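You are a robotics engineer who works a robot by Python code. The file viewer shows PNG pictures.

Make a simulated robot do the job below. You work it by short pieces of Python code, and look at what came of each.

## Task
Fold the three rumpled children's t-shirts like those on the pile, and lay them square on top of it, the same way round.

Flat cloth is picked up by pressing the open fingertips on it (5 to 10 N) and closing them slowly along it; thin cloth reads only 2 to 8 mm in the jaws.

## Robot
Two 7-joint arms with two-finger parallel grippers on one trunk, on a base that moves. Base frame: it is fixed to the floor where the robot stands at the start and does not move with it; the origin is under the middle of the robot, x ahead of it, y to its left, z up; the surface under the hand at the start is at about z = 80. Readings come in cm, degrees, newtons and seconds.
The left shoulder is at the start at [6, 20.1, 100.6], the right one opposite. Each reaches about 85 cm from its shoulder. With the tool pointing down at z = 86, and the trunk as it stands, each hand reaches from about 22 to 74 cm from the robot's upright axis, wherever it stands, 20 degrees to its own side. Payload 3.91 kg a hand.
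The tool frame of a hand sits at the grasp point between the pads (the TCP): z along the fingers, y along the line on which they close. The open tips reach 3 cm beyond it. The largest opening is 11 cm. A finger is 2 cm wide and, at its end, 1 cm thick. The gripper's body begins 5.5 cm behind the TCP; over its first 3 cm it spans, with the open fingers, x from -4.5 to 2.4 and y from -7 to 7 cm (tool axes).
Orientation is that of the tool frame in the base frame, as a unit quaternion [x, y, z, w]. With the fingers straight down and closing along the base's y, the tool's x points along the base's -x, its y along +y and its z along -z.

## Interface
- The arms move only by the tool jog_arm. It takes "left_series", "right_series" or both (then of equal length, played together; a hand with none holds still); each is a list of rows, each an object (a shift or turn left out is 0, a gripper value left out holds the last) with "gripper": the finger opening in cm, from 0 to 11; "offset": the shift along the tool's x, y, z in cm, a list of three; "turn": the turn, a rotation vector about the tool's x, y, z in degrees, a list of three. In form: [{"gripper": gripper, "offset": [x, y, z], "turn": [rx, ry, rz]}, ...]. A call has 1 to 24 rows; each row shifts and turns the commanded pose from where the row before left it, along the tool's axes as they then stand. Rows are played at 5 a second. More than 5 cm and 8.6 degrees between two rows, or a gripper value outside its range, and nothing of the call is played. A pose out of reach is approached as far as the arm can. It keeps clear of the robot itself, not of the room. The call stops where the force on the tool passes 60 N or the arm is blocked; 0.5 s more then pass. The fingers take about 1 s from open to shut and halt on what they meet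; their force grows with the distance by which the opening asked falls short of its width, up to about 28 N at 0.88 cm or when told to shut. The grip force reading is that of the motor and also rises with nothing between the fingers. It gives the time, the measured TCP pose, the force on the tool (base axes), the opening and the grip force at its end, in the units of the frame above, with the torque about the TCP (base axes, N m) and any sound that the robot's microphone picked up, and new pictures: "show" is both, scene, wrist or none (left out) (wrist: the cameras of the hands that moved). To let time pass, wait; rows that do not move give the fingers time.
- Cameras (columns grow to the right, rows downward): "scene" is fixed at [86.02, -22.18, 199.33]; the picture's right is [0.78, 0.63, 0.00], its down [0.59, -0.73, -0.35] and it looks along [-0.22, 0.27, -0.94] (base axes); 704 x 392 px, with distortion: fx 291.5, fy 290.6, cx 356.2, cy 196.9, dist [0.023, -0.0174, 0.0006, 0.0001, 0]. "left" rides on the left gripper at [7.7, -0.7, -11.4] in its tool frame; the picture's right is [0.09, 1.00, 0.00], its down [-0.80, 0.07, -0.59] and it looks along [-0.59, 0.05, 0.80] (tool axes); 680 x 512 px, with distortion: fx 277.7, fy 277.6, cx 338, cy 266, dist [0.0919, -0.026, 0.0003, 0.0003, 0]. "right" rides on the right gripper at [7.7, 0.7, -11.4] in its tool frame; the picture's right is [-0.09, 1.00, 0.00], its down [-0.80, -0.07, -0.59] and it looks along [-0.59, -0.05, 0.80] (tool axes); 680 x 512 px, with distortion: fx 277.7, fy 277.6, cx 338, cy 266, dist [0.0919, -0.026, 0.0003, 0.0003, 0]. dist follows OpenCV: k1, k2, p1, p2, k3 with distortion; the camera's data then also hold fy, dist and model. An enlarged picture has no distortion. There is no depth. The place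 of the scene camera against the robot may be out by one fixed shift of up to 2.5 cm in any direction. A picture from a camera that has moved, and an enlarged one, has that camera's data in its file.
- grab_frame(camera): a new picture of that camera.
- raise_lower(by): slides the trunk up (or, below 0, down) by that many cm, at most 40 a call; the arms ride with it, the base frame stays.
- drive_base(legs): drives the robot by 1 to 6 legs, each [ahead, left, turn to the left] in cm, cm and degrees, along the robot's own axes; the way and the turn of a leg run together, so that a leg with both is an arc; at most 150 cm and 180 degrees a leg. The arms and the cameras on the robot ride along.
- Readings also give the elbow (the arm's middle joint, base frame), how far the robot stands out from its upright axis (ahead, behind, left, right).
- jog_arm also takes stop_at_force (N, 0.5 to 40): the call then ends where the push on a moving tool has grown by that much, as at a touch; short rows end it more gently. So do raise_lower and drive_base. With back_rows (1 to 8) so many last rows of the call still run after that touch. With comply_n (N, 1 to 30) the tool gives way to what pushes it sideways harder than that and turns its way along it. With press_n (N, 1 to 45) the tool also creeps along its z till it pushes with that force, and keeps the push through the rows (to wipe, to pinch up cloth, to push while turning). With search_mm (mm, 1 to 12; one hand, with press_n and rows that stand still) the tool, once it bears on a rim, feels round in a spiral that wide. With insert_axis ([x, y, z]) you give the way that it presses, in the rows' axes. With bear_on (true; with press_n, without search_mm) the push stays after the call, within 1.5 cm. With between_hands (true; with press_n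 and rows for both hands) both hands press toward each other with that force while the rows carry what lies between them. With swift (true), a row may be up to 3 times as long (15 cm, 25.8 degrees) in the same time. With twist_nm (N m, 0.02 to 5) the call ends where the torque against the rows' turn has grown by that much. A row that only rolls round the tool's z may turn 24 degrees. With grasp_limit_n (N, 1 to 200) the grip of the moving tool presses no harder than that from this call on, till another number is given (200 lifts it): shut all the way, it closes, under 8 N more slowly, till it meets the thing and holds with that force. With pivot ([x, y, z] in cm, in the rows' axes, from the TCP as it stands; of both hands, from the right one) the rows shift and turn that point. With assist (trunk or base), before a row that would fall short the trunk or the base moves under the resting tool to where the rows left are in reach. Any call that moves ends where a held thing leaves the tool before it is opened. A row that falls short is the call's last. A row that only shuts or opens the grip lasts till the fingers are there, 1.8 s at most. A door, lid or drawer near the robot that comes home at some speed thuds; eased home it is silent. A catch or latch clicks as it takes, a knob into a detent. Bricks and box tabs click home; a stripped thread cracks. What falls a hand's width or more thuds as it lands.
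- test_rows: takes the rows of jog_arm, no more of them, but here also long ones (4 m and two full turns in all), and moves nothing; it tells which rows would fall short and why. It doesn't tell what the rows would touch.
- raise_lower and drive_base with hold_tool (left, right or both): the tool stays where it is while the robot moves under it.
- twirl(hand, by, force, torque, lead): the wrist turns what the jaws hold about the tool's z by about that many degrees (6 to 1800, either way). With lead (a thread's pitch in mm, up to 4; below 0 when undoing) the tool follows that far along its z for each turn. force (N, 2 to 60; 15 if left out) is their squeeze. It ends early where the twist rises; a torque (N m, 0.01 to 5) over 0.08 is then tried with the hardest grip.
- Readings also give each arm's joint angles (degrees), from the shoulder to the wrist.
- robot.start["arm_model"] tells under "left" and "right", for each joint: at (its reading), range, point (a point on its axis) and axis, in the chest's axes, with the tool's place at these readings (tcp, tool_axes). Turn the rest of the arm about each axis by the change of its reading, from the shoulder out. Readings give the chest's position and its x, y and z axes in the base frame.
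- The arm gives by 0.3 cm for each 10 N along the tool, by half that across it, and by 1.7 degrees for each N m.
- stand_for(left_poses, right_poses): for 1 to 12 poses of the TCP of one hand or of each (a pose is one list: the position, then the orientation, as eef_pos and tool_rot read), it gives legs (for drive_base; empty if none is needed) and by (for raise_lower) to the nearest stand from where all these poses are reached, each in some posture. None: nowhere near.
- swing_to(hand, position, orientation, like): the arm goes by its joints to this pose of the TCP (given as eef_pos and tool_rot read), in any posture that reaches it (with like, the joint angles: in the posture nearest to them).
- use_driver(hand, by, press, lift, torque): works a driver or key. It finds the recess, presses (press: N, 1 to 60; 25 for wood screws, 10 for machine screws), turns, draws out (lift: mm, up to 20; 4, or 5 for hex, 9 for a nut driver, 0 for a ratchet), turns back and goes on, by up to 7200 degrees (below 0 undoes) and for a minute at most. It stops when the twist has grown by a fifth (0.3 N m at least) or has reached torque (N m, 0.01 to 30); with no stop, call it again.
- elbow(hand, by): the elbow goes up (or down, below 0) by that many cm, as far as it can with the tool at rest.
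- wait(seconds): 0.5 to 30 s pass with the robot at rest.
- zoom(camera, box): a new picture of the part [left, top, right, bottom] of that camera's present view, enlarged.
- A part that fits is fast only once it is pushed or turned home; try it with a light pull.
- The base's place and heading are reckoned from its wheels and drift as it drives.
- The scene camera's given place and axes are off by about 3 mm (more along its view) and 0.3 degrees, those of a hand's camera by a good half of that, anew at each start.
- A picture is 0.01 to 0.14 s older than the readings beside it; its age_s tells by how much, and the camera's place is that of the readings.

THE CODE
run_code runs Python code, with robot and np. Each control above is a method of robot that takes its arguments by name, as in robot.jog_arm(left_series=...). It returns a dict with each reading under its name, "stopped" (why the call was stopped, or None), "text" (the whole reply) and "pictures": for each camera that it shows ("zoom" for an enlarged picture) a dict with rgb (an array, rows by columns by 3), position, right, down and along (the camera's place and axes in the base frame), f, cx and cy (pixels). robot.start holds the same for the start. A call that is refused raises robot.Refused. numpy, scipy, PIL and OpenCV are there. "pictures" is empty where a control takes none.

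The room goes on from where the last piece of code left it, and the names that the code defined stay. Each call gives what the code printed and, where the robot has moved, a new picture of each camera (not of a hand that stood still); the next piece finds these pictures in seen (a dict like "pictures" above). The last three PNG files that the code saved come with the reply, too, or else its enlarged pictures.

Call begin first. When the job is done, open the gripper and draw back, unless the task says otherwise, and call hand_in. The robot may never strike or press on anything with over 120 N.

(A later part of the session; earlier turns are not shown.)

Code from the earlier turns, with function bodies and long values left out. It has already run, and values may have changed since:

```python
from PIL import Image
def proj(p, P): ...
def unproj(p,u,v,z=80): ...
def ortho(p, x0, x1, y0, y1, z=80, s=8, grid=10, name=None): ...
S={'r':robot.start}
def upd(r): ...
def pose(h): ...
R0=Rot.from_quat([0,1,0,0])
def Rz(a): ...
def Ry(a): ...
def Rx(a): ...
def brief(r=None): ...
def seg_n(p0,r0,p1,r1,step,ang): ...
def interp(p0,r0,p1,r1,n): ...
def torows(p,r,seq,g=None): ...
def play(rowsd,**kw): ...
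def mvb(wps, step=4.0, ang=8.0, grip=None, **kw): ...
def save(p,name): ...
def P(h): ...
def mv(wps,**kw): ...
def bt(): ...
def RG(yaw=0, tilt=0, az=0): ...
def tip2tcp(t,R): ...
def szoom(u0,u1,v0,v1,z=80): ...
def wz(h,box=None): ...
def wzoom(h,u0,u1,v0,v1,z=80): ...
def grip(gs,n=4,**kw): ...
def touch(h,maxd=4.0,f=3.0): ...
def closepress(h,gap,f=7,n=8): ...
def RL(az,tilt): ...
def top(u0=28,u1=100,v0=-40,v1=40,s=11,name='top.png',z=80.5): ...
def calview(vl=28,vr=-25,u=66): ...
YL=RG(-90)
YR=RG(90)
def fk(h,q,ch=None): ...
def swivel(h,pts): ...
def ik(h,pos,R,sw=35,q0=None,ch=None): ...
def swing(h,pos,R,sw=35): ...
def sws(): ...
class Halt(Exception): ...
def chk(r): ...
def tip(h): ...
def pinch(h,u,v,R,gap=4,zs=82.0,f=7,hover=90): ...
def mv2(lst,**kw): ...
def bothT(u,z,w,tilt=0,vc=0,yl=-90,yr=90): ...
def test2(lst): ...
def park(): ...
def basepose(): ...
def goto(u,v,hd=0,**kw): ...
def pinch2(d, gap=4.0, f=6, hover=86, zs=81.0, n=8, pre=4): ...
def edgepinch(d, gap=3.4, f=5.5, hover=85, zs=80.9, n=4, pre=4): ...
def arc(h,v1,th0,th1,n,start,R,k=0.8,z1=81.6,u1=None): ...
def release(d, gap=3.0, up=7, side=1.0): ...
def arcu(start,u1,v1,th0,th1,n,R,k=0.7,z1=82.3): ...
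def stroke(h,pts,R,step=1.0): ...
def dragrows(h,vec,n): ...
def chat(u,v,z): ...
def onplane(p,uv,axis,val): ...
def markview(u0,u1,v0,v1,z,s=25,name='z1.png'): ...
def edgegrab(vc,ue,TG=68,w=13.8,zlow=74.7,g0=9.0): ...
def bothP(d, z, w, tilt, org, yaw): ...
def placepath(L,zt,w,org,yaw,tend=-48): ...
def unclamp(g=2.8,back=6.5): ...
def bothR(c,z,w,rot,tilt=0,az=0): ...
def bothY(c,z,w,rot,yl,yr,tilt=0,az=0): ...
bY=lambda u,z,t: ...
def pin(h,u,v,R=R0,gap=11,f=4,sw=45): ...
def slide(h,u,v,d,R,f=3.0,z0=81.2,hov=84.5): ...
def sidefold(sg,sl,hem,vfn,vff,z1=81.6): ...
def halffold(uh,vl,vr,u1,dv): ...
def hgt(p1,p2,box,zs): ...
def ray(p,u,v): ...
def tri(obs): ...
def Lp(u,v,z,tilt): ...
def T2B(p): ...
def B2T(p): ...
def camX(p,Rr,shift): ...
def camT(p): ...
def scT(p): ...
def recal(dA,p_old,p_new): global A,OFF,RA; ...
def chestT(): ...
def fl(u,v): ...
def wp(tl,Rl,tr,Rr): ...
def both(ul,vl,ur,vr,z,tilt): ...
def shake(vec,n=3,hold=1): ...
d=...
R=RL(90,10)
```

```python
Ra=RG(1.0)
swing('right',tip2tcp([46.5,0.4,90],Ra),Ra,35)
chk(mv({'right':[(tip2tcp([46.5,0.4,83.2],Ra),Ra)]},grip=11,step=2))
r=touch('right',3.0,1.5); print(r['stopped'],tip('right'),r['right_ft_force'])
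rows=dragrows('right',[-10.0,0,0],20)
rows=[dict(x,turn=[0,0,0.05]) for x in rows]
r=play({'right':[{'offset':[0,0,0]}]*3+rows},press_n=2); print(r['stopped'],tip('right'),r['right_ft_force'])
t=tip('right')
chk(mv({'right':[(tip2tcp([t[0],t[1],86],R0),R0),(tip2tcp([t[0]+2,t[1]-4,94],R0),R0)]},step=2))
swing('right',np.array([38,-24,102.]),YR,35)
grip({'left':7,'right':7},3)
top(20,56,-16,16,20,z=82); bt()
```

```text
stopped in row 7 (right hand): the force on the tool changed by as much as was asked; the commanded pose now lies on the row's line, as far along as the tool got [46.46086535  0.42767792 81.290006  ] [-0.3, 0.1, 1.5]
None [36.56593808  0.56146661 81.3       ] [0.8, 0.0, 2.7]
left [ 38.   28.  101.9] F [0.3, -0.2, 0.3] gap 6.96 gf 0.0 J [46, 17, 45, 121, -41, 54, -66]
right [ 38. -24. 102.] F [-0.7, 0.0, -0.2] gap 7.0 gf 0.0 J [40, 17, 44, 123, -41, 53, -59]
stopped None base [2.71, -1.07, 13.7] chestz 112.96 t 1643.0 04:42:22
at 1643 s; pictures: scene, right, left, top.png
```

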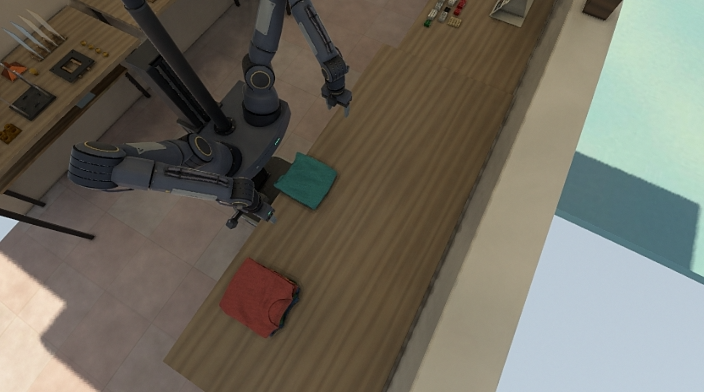

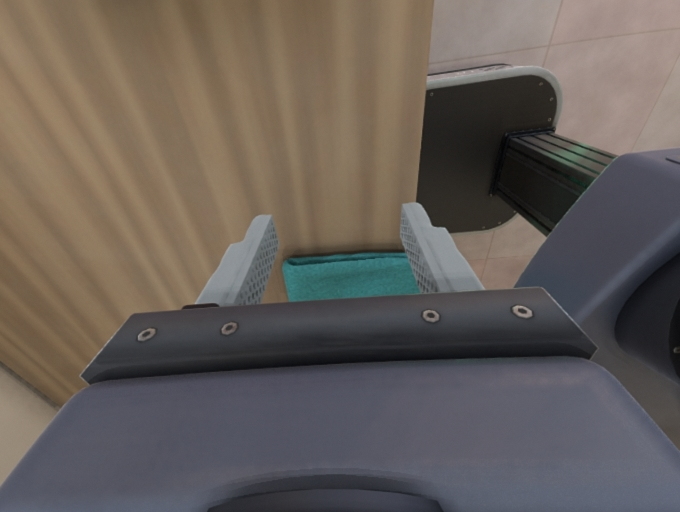

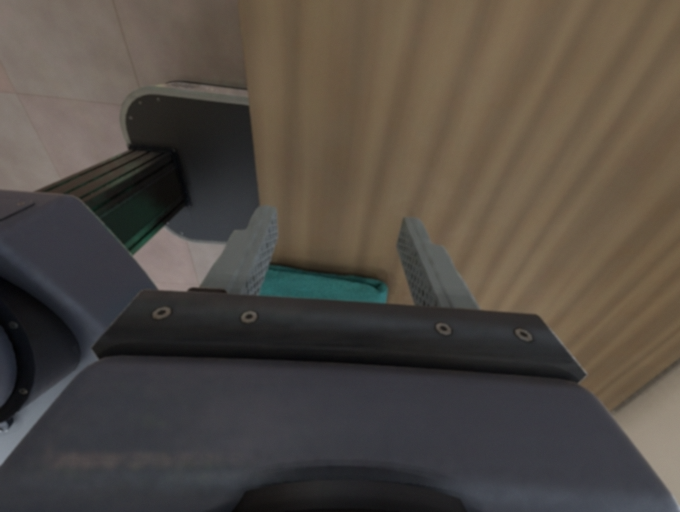

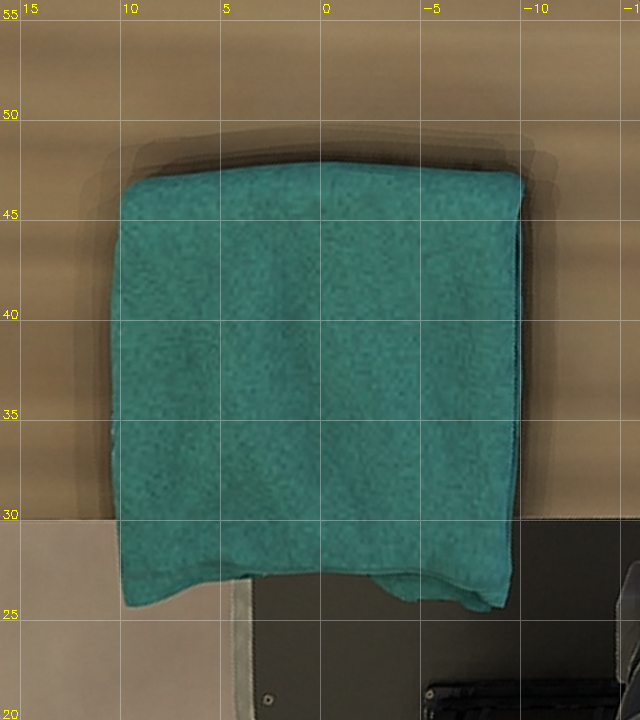

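```python
goto(-25,0)
upd(robot.raise_lower(by=-12))
for h,sg,y in (('left',1,-90),('right',-1,90)):
    R=RG(y,68); swing(h,tip2tcp([20,12*sg,88],R),R,55)
chk(mv2([bothT(21,80,14,68,0.2)],step=2))
bt()
markview(16,50,-16,16,80.5,s=20)
a=ortho(wz('left'),22,36,4,26,z=80,s=25,grid=1); b=ortho(wz('right'),22,36,-26,-4,z=80,s=25,grid=1)
Image.fromarray(np.hstack([a,b])).save('z2.png')
```

```text
base [-2.529e+01  2.000e-02  8.000e-01]
left [18.3  7.  81.1] F [-0.9, -0.1, 0.0] gap 6.96 gf 0.1 J [0, 72, 22, 133, -160, 97, 55]
right [18.3 -6.7 81.2] F [-0.3, -0.2, 0.0] gap 7.0 gf 0.1 J [2, 72, 23, 133, -160, 98, 55]
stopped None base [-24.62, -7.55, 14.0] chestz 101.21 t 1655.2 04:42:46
at 1655 s; pictures: scene, right, left, z1.png, z2.png
```

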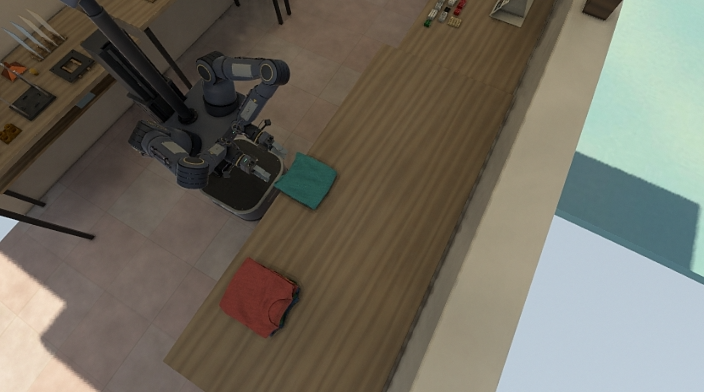

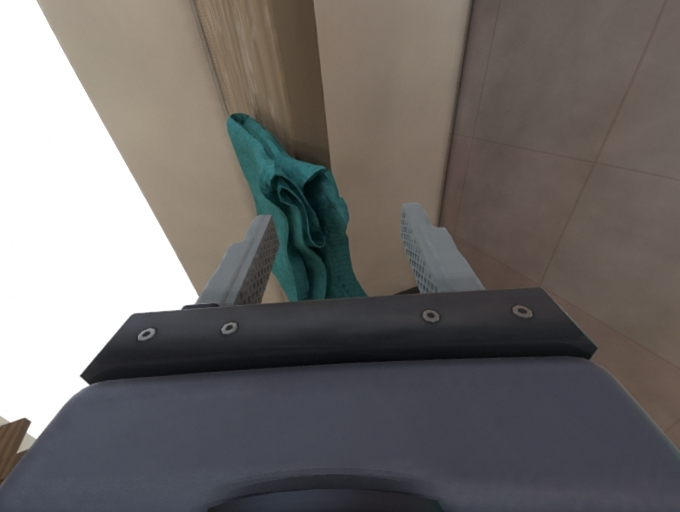

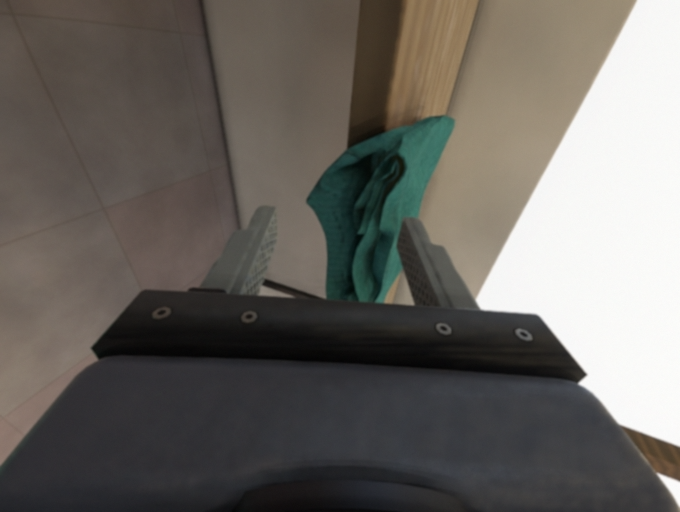

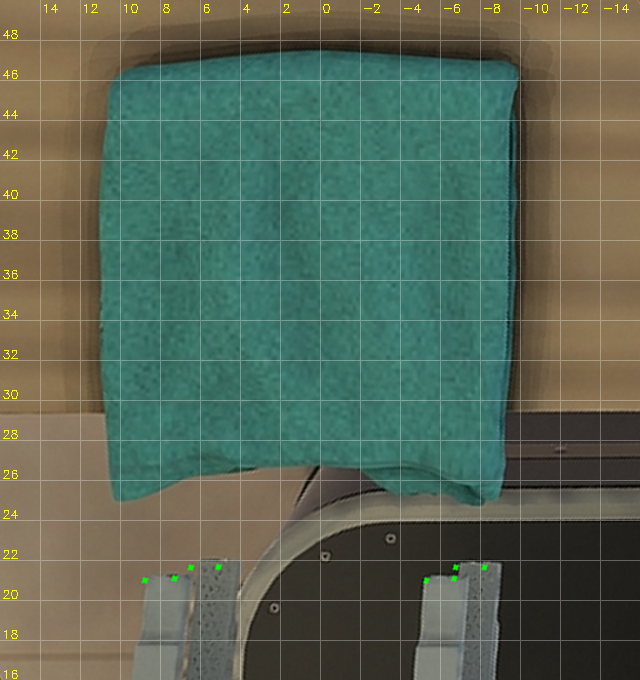

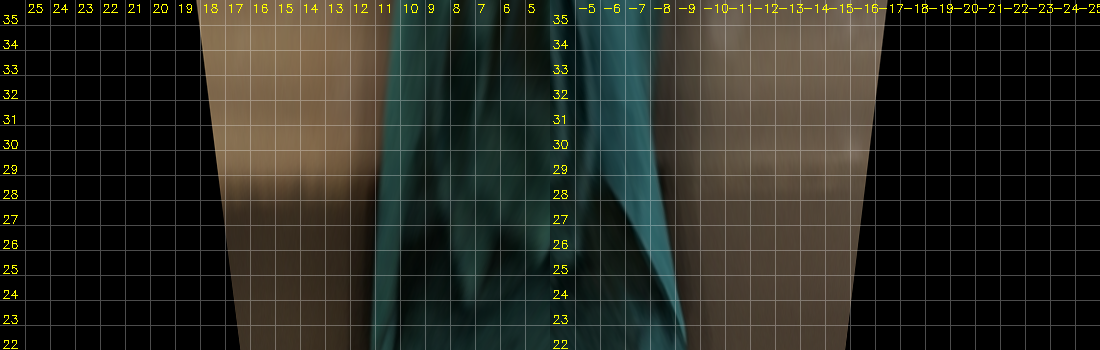

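```python
vc=0.85
edgegrab(vc,29.05)
save(S['pre'][0],'z1.png'); save(S['pre'][1],'z2.png')
top(20,56,-16,16,20,z=82)
```

```text
left [26.3  7.7 82.2] F [1.2, 0.4, 0.1] gap 0.85 gf 13.4 J [-1, 63, 17, 122, -160, 78, 55]
right [26.1 -6.2 82.2] F [-0.2, 0.5, 0.5] gap 0.85 gf 12.5 J [-2, 64, 17, 122, -157, 80, 56]
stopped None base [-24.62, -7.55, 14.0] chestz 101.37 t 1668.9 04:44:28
at 1669 s; pictures: scene, right, left, z1.png, z2.png, top.png
```

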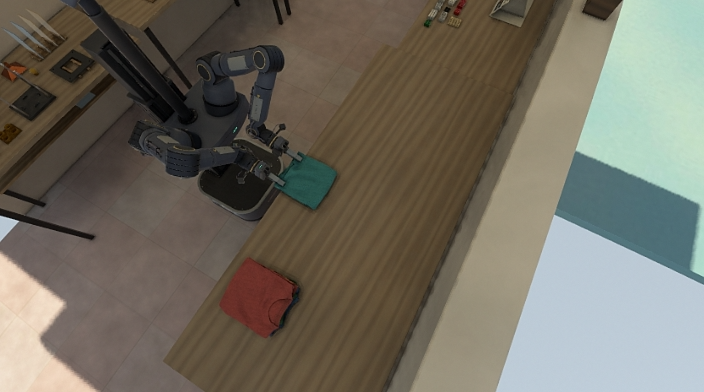

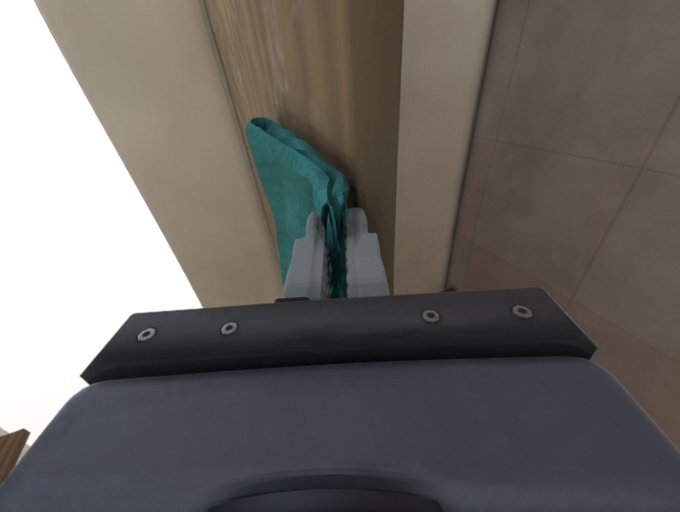

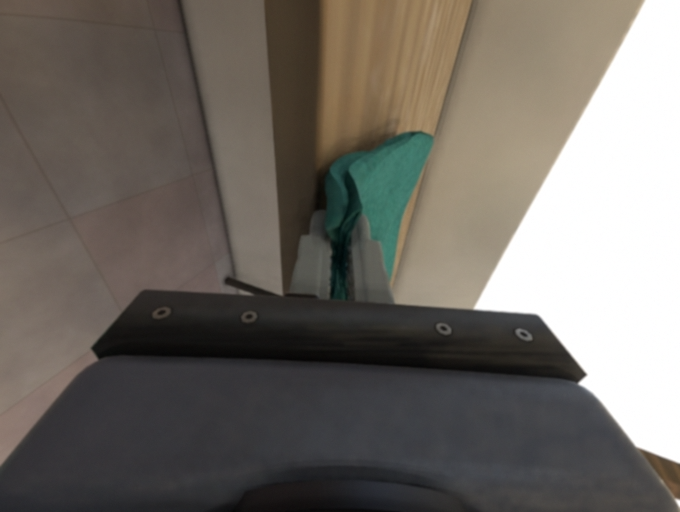

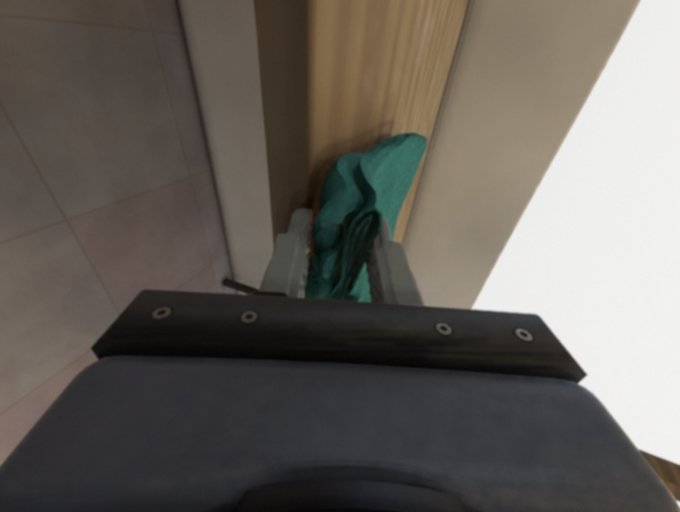

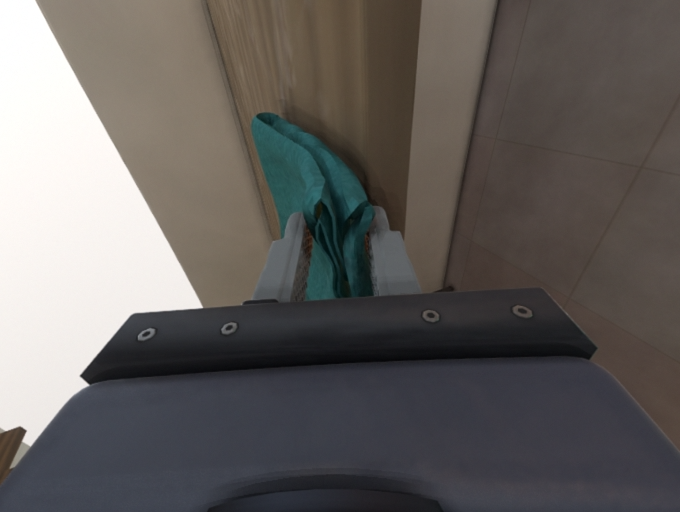

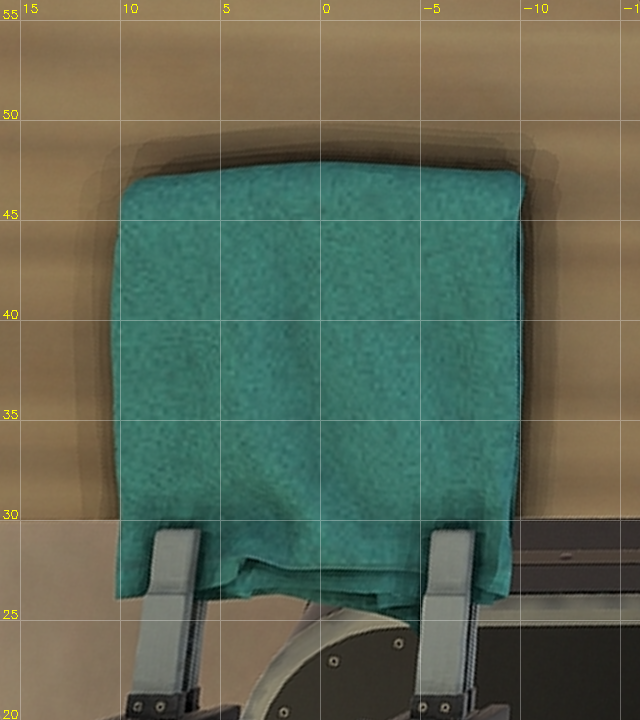

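```python
w=13.9
chk(mv2([bothT(28.6,81.8,w,68,vc),bothT(28.8,83,w,66,vc)],step=0.6))
chk(mv2([bothT(30,86,w,60,vc),bothT(32.5,93,w,40,vc),bothT(35,99,w,15,vc),bothT(36,103,w,0,vc)],step=1.5,ang=4))
upd(robot.raise_lower(by=12)); 
w=14.3
chk(mv2([bothT(36,116,w,0,vc)],step=0.4)); bt()
p=szoom(20,56,-18,18,103); save(p,'z2.png')
goto(-5,-48); goto(8,-48)
chk(mv2([bothT(47,117,w,0,-49.5)],step=1.5)); bt()
pl,pr=wz('left'),wz('right')
a=ortho(pl,30,68,-66,-32,z=88,s=18,grid=2); b=ortho(pr,30,68,-66,-32,z=88,s=18,grid=2)
Image.fromarray(np.hstack([a,b])).save('z1.png')
```

```text
left [ 35.7   8.  119.1] F [-0.2, -0.5, 0.0] gap 0.84 gf 13.5 J [-12, 58, 34, 31, -47, 105, -64]
right [ 35.8  -6.3 119.2] F [0.6, 1.0, 0.3] gap 0.84 gf 12.0 J [-12, 58, 35, 32, -47, 104, -62]
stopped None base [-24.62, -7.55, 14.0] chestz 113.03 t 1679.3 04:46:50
base [ -5.37 -49.01   0.8 ]
base [  8.07 -47.85   1.4 ]
left [ 47.1 -42.5 120.1] F [0.1, -0.2, -0.2] gap 0.84 gf 13.7 J [-4, 25, 44, 91, -31, 87, -38]
right [ 47.  -56.8 119.9] F [-0.3, 0.2, -0.7] gap 0.84 gf 12.2 J [4, 19, 44, 95, -28, 86, -43]
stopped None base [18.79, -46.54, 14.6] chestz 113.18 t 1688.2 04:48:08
at 1688 s; pictures: scene, right, left, z2.png, z1.png
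```

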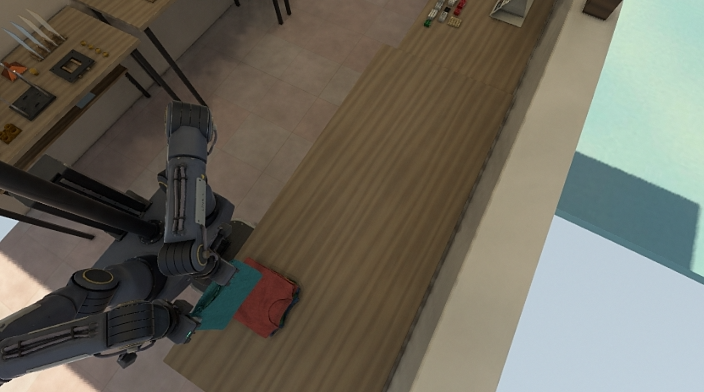

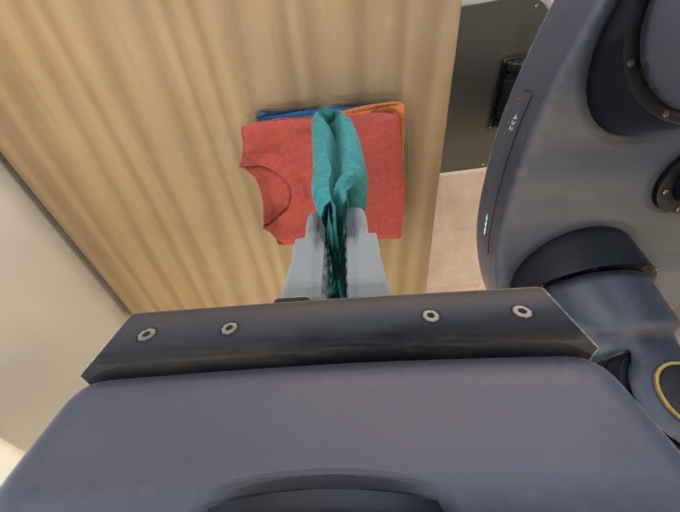

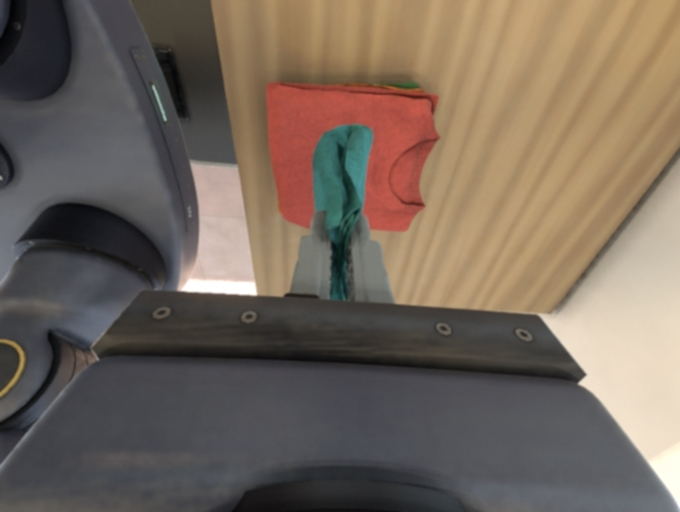

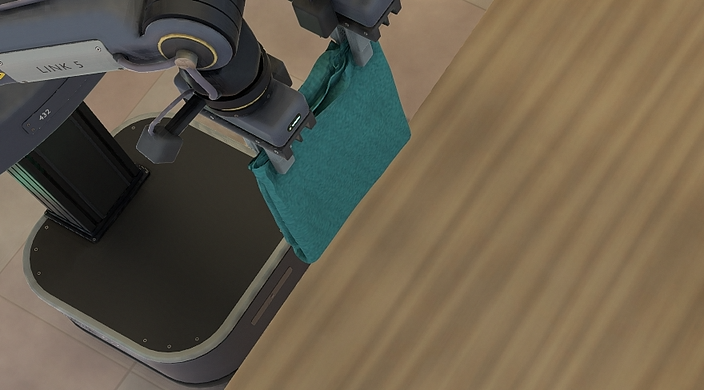

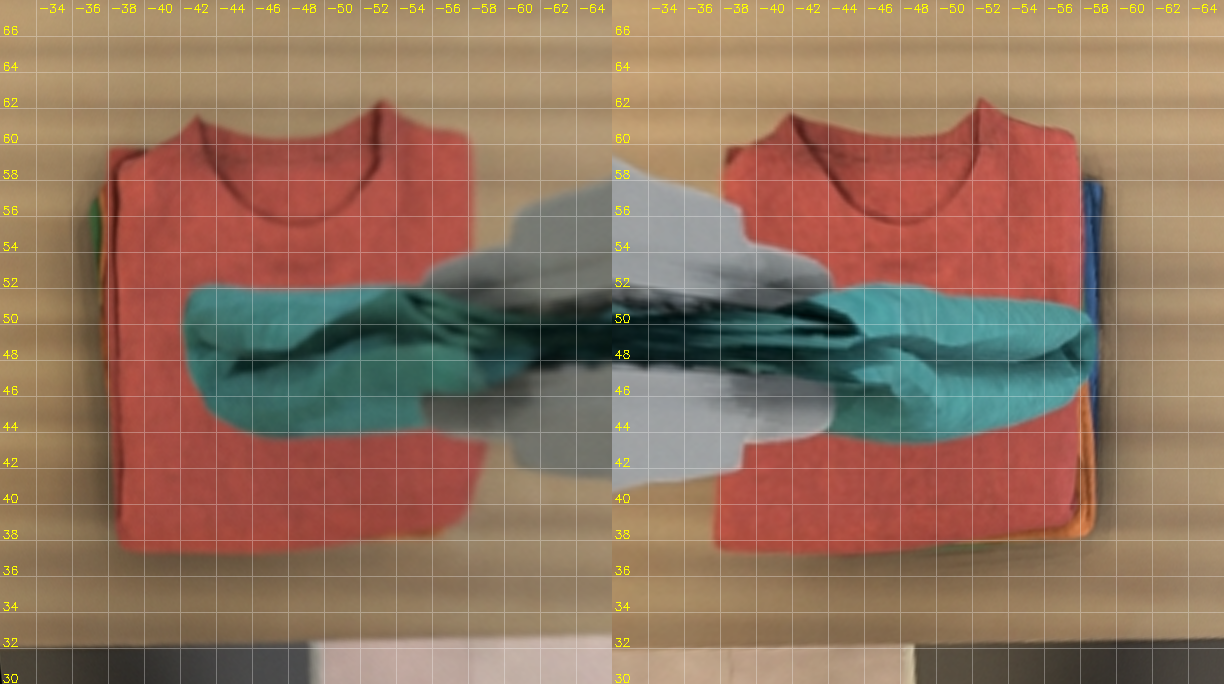

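```python
zt=88.7; L=18.7; yaw=2.0; w=14.3
def placepath2(L,zt,w,u0,v0,v1,yaw,tend=-48):
    pts=[]
    for ph in (90,80,68,55,42,30,18,8,0):
        a=np.radians(ph); d=L*(np.cos(a)*0.8+0.2*(1-ph/90)); z=zt+1.9*(1-ph/90)+L*(np.sin(a)*0.5+0.5*ph/90)*0.98
        s=min(1,(90-ph)/60)
        pts.append(bothP(d,z,w,tend*min(1,(90-ph)/70),(u0,v0+(v1-v0)*s),yaw))
    return pts
org0=(37.4,-47.6); org=(37.4,-48.4)
pts=placepath2(L,zt,w,37.4,-47.6,-48.4,yaw)
chk(mv2([bothP(0,zt+26,w,0,org0,yaw),bothP(0,zt+20.8,w,0,org0,yaw)],step=1.0))
upd(robot.wait(seconds=1))
pl,pr=wz('left'),wz('right')
a=ortho(pl,30,48,-46,-32,z=89,s=36,grid=1); b=ortho(pr,30,48,-64,-50,z=89,s=36,grid=1)
Image.fromarray(np.hstack([a,b])).save('z1.png')
print(test2(pts)); bt()
```

```text
every row is in reach
left [ 37.1 -40.2 112.1] F [-0.4, -0.5, 0.1] gap 0.84 gf 12.6 J [1, 12, 45, 119, -24, 68, -33]
right [ 37.8 -54.6 112.5] F [0.4, 0.2, -0.8] gap 0.84 gf 12.3 J [2, 13, 46, 118, -25, 69, -34]
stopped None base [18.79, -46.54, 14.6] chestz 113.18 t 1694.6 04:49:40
at 1695 s; pictures: scene, right, left, z1.png
```

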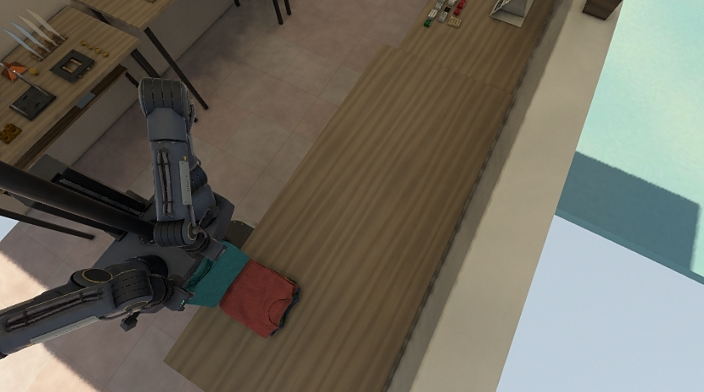

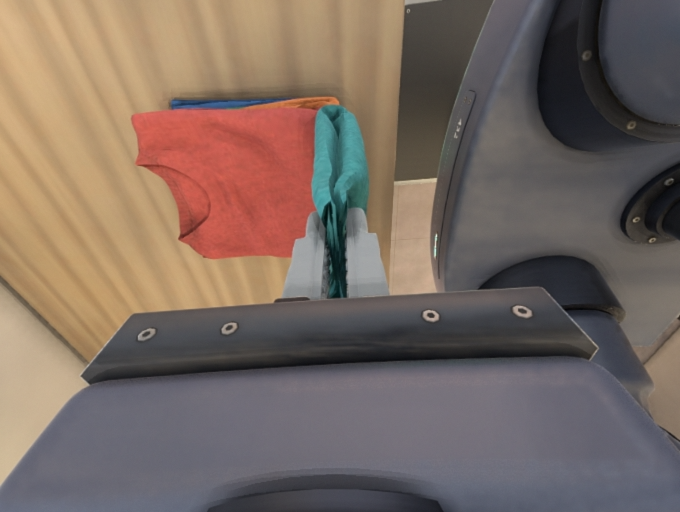

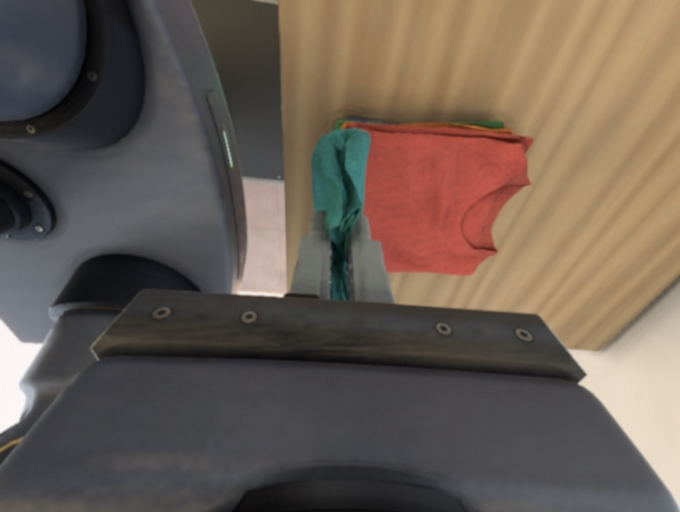

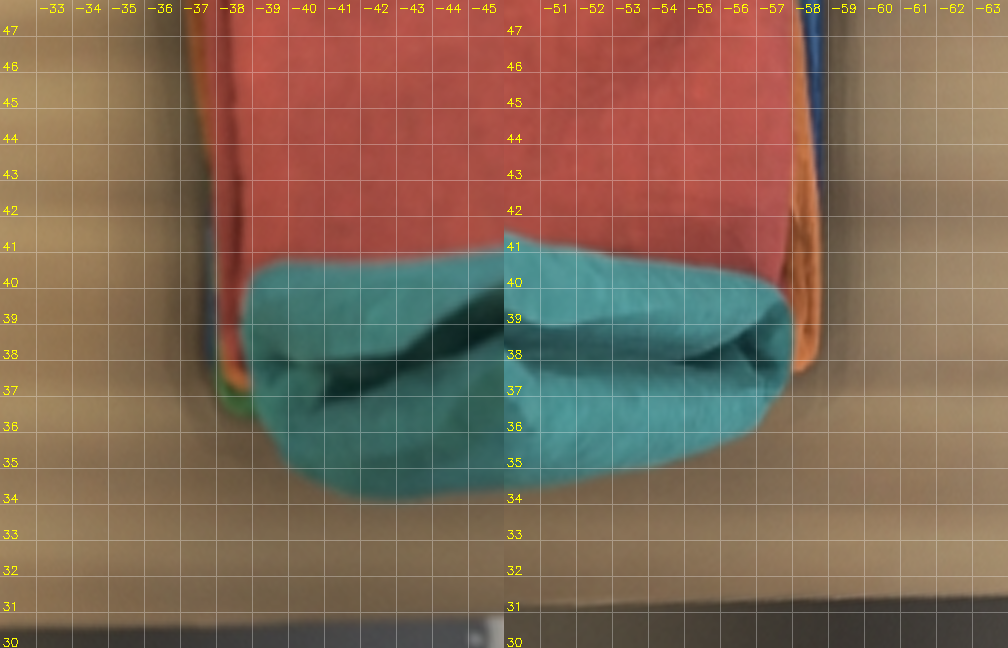

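```python
chk(mv2(pts[:5],step=0.8,ang=3))
S['mid']=[wz('left'),wz('right')]
chk(mv2(pts[5:],step=0.8,ang=3)); bt()
save(S['mid'][1],'z1.png'); 
top(28,68,-68,-30,18,z=90.5)
```

```text
left [ 58.3 -40.6  92.8] F [-0.1, 0.3, 0.1] gap 0.81 gf 13.0 J [-1, 83, 27, 39, -28, 112, -60]
right [ 58.8 -54.9  92.8] F [-0.1, 0.0, -0.6] gap 0.84 gf 12.2 J [-1, 83, 27, 39, -30, 114, -63]
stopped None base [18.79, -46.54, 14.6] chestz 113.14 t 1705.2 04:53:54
at 1706 s; pictures: scene, right, left, z1.png, top.png
```

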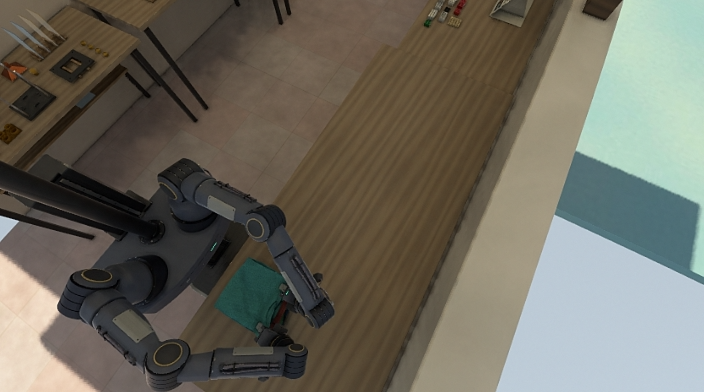

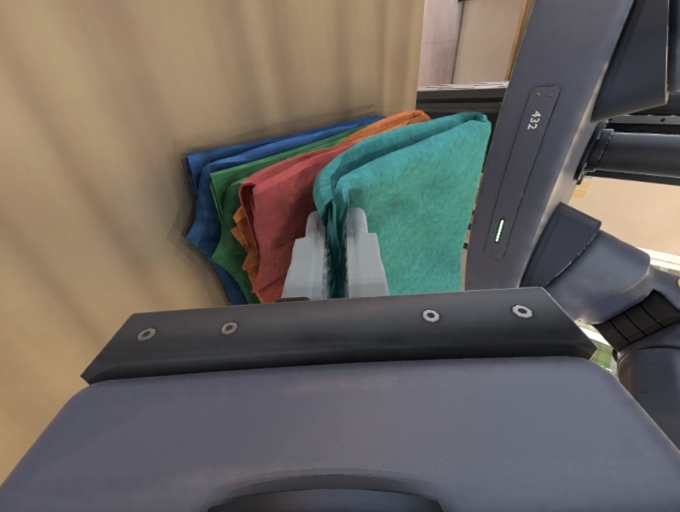

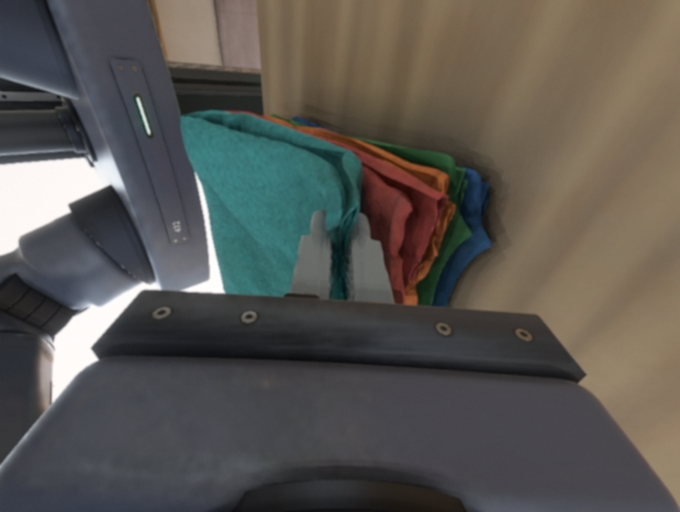

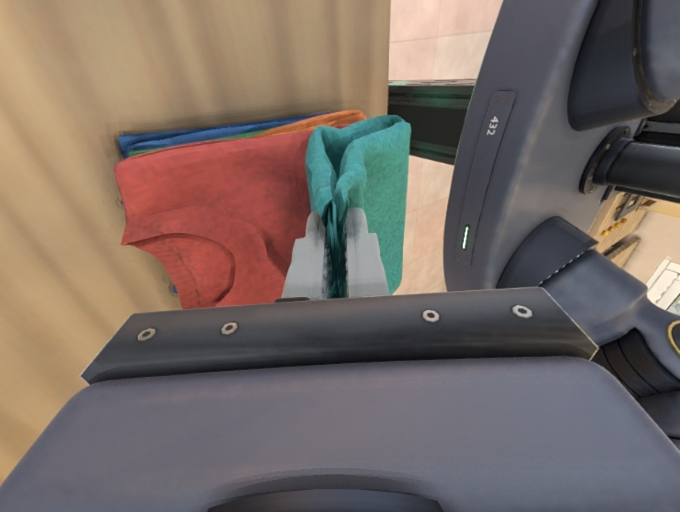

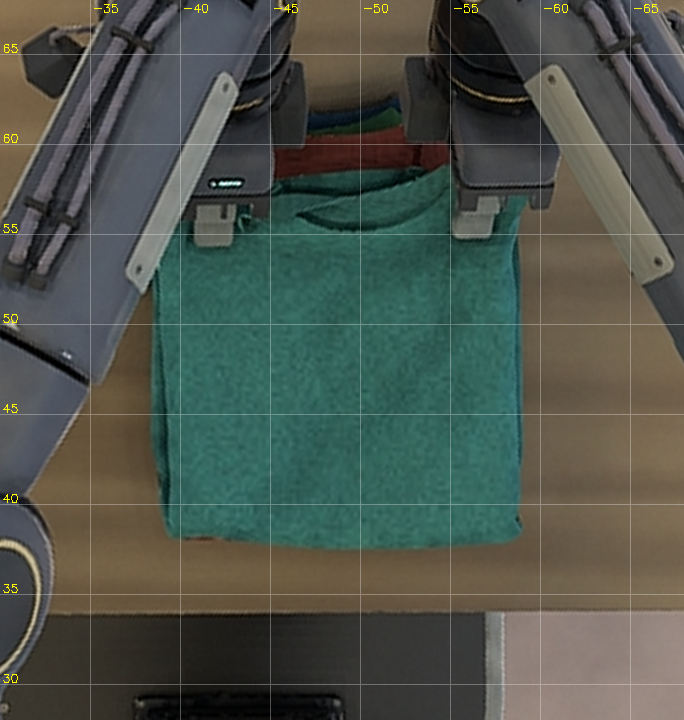

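```python
chk(mv2([bothP(L,zt+1.3,w,-48,org,yaw)],step=0.4)); bt()
unclamp()
chk(mv2([bothP(L+2.2,zt+3.7,w,-38,org,yaw),bothP(L+5.6,zt+4.6,w,-27,org,yaw),bothP(L+7.6,zt+8.2,w,-15,org,yaw)],step=0.8,ang=3)); bt()
chk(mv2([bothP(24,zt+18,w+26,0,org,yaw)],step=2.5))
top(28,68,-68,-30,18,z=90.5)
```

```text
left [ 58.  -40.6  91.9] F [0.1, -0.6, -0.2] gap 0.81 gf 12.6 J [-1, 84, 27, 40, -28, 112, -60]
right [ 58.4 -54.8  91.8] F [-0.2, -0.7, -0.5] gap 0.84 gf 11.5 J [0, 84, 27, 40, -30, 112, -62]
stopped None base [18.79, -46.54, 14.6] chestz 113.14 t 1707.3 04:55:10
left [ 64.2 -40.1  99.7] F [0.8, -0.3, -0.2] gap 2.82 gf 0.0 J [-3, 65, 28, 56, -38, 88, -56]
right [ 64.7 -54.5  99.9] F [0.8, 0.2, 0.6] gap 2.87 gf 0.0 J [-1, 64, 30, 56, -39, 89, -58]
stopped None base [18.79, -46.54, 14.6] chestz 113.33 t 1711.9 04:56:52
at 1714 s; pictures: scene, right, left, top.png
```

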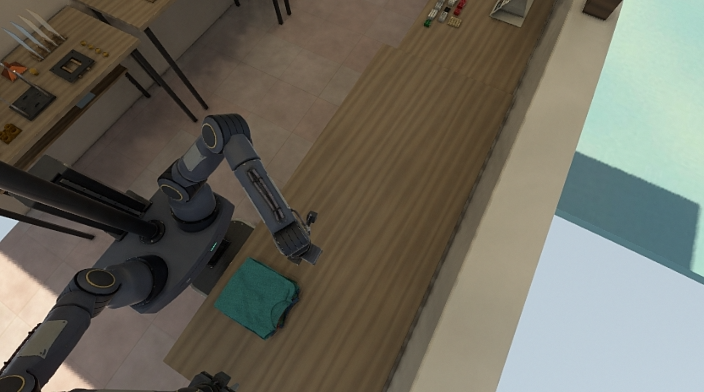

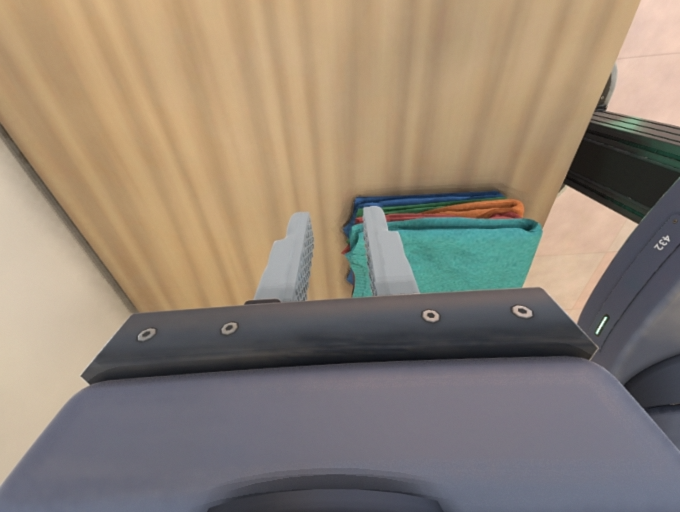

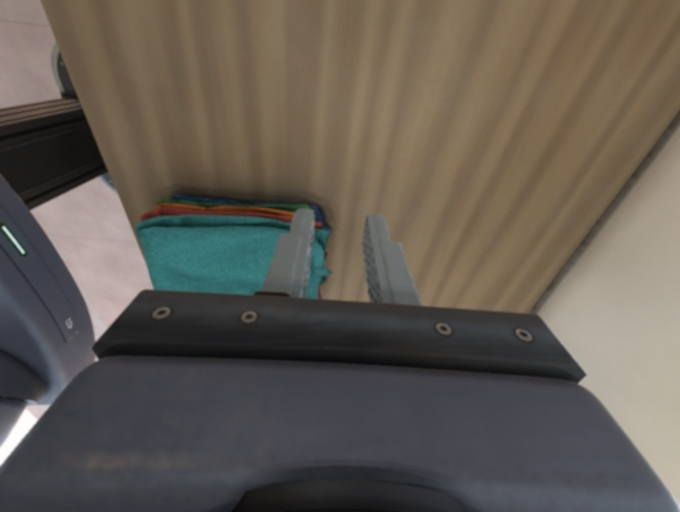

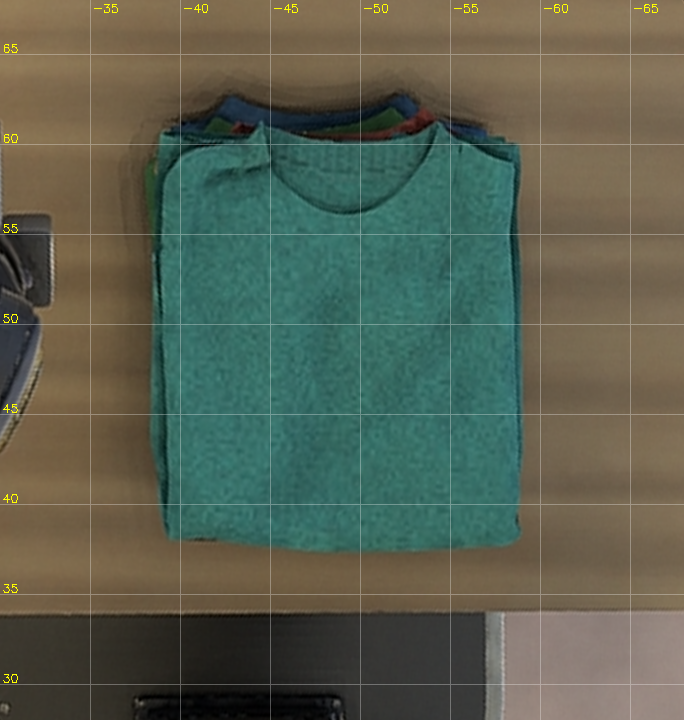

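```python
chk(mv({'left':[(tip2tcp([57,-41,100],YL),YL)]},grip=9,step=2.5))
p1=wz('left')
chk(mv({'left':[(tip2tcp([63,-45,100],YL),YL)]},step=2.5))
p2=wz('left')
zs=np.arange(88,95,0.1)
print(hgt(p1,p2,(55.5,58,-51,-45),zs),hgt(p1,p2,(57,61,-44.5,-39.5),zs),hgt(p1,p2,(52,57,-39.5,-37.5),zs))
a=ortho(p1,50,65,-56,-35,z=91,s=30,grid=2); b=ortho(p2,50,65,-56,-35,z=91,s=30,grid=2)
Image.fromarray(np.hstack([a,b])).save('z1.png')
```

```text
(90.3, 0.74) (90.6, 0.41) (89.6, 0.88)
at 1716 s; pictures: scene, left, z1.png
```

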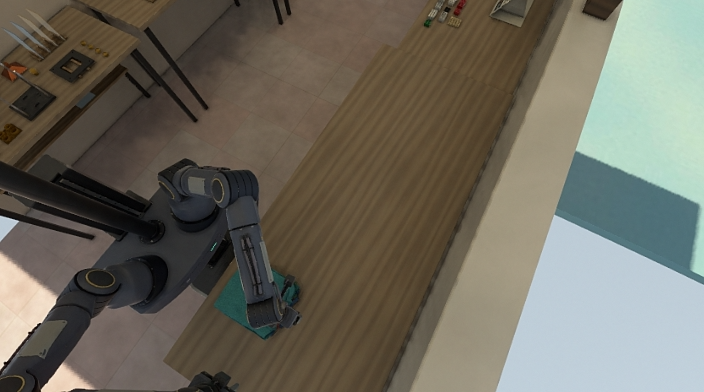

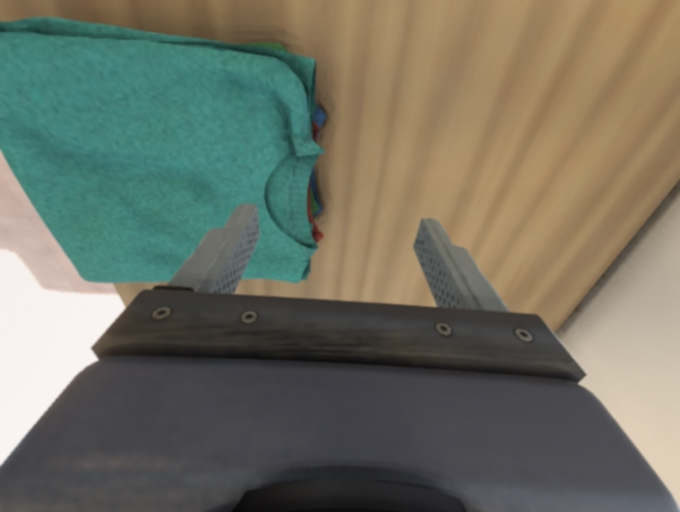

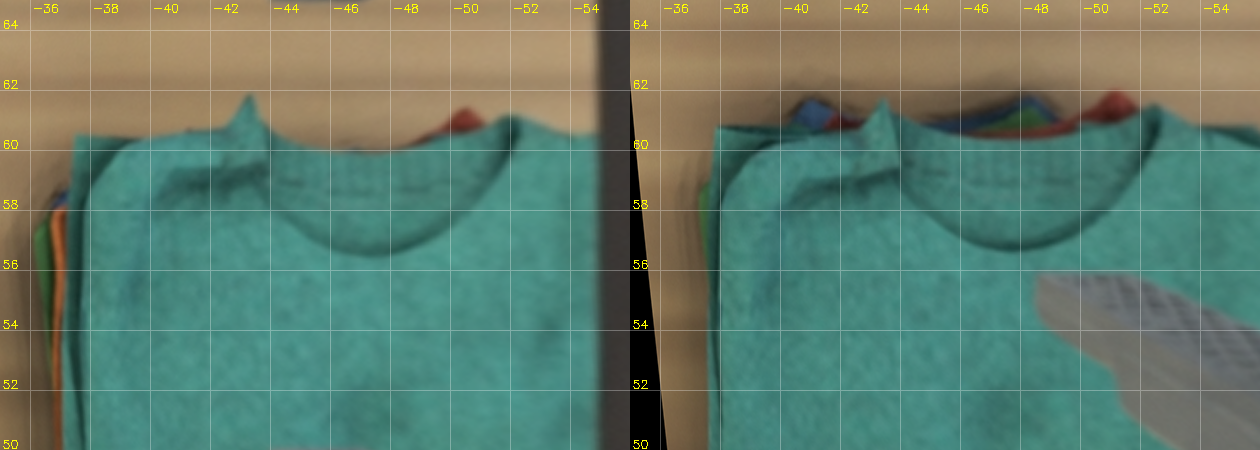

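```python
R=RG(-90,-10)
chk(mv({'left':[(tip2tcp([56,-42,95],R),R)]},grip=0,step=2))
stroke('left',[(56,-42,91.0),(58.5,-42,90.7),(61,-42,90.3),(63,-42,90.0),(65.5,-42,90.0),(66.5,-42,96)],R,0.7)
Rv=RL(-90,42)
chk(mv({'left':[(tip2tcp([58,-28,100],YL),YL)]},grip=11,step=2.5))
chk(mv({'left':[(tip2tcp([49,-26,86],Rv),Rv)]},step=2.5))
Image.fromarray(wz('left',[150,40,530,325])['rgb'][::-1,::-1]).save('z1.png')
Rw=RL(90,42)
chk(mv({'right':[(tip2tcp([52,-72,100],YR),YR),(tip2tcp([49,-70,86],Rw),Rw)]},step=2.5,grip=11))
Image.fromarray(wz('right',[150,40,530,325])['rgb'][::-1,::-1]).save('z2.png')
top(28,68,-68,-30,18,z=90.5); bt()
```

```text
left [ 48.9 -24.   88.6] F [0.6, 0.1, 0.2] gap 10.98 gf 0.0 J [60, 56, 45, 103, -24, 45, -98]
right [ 49.3 -71.8  88.5] F [0.1, 0.4, 0.5] gap 10.96 gf 0.0 J [62, 54, 43, 104, -20, 44, -103]
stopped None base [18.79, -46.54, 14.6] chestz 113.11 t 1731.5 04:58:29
at 1731 s; pictures: scene, right, left, z1.png, z2.png, top.png
```

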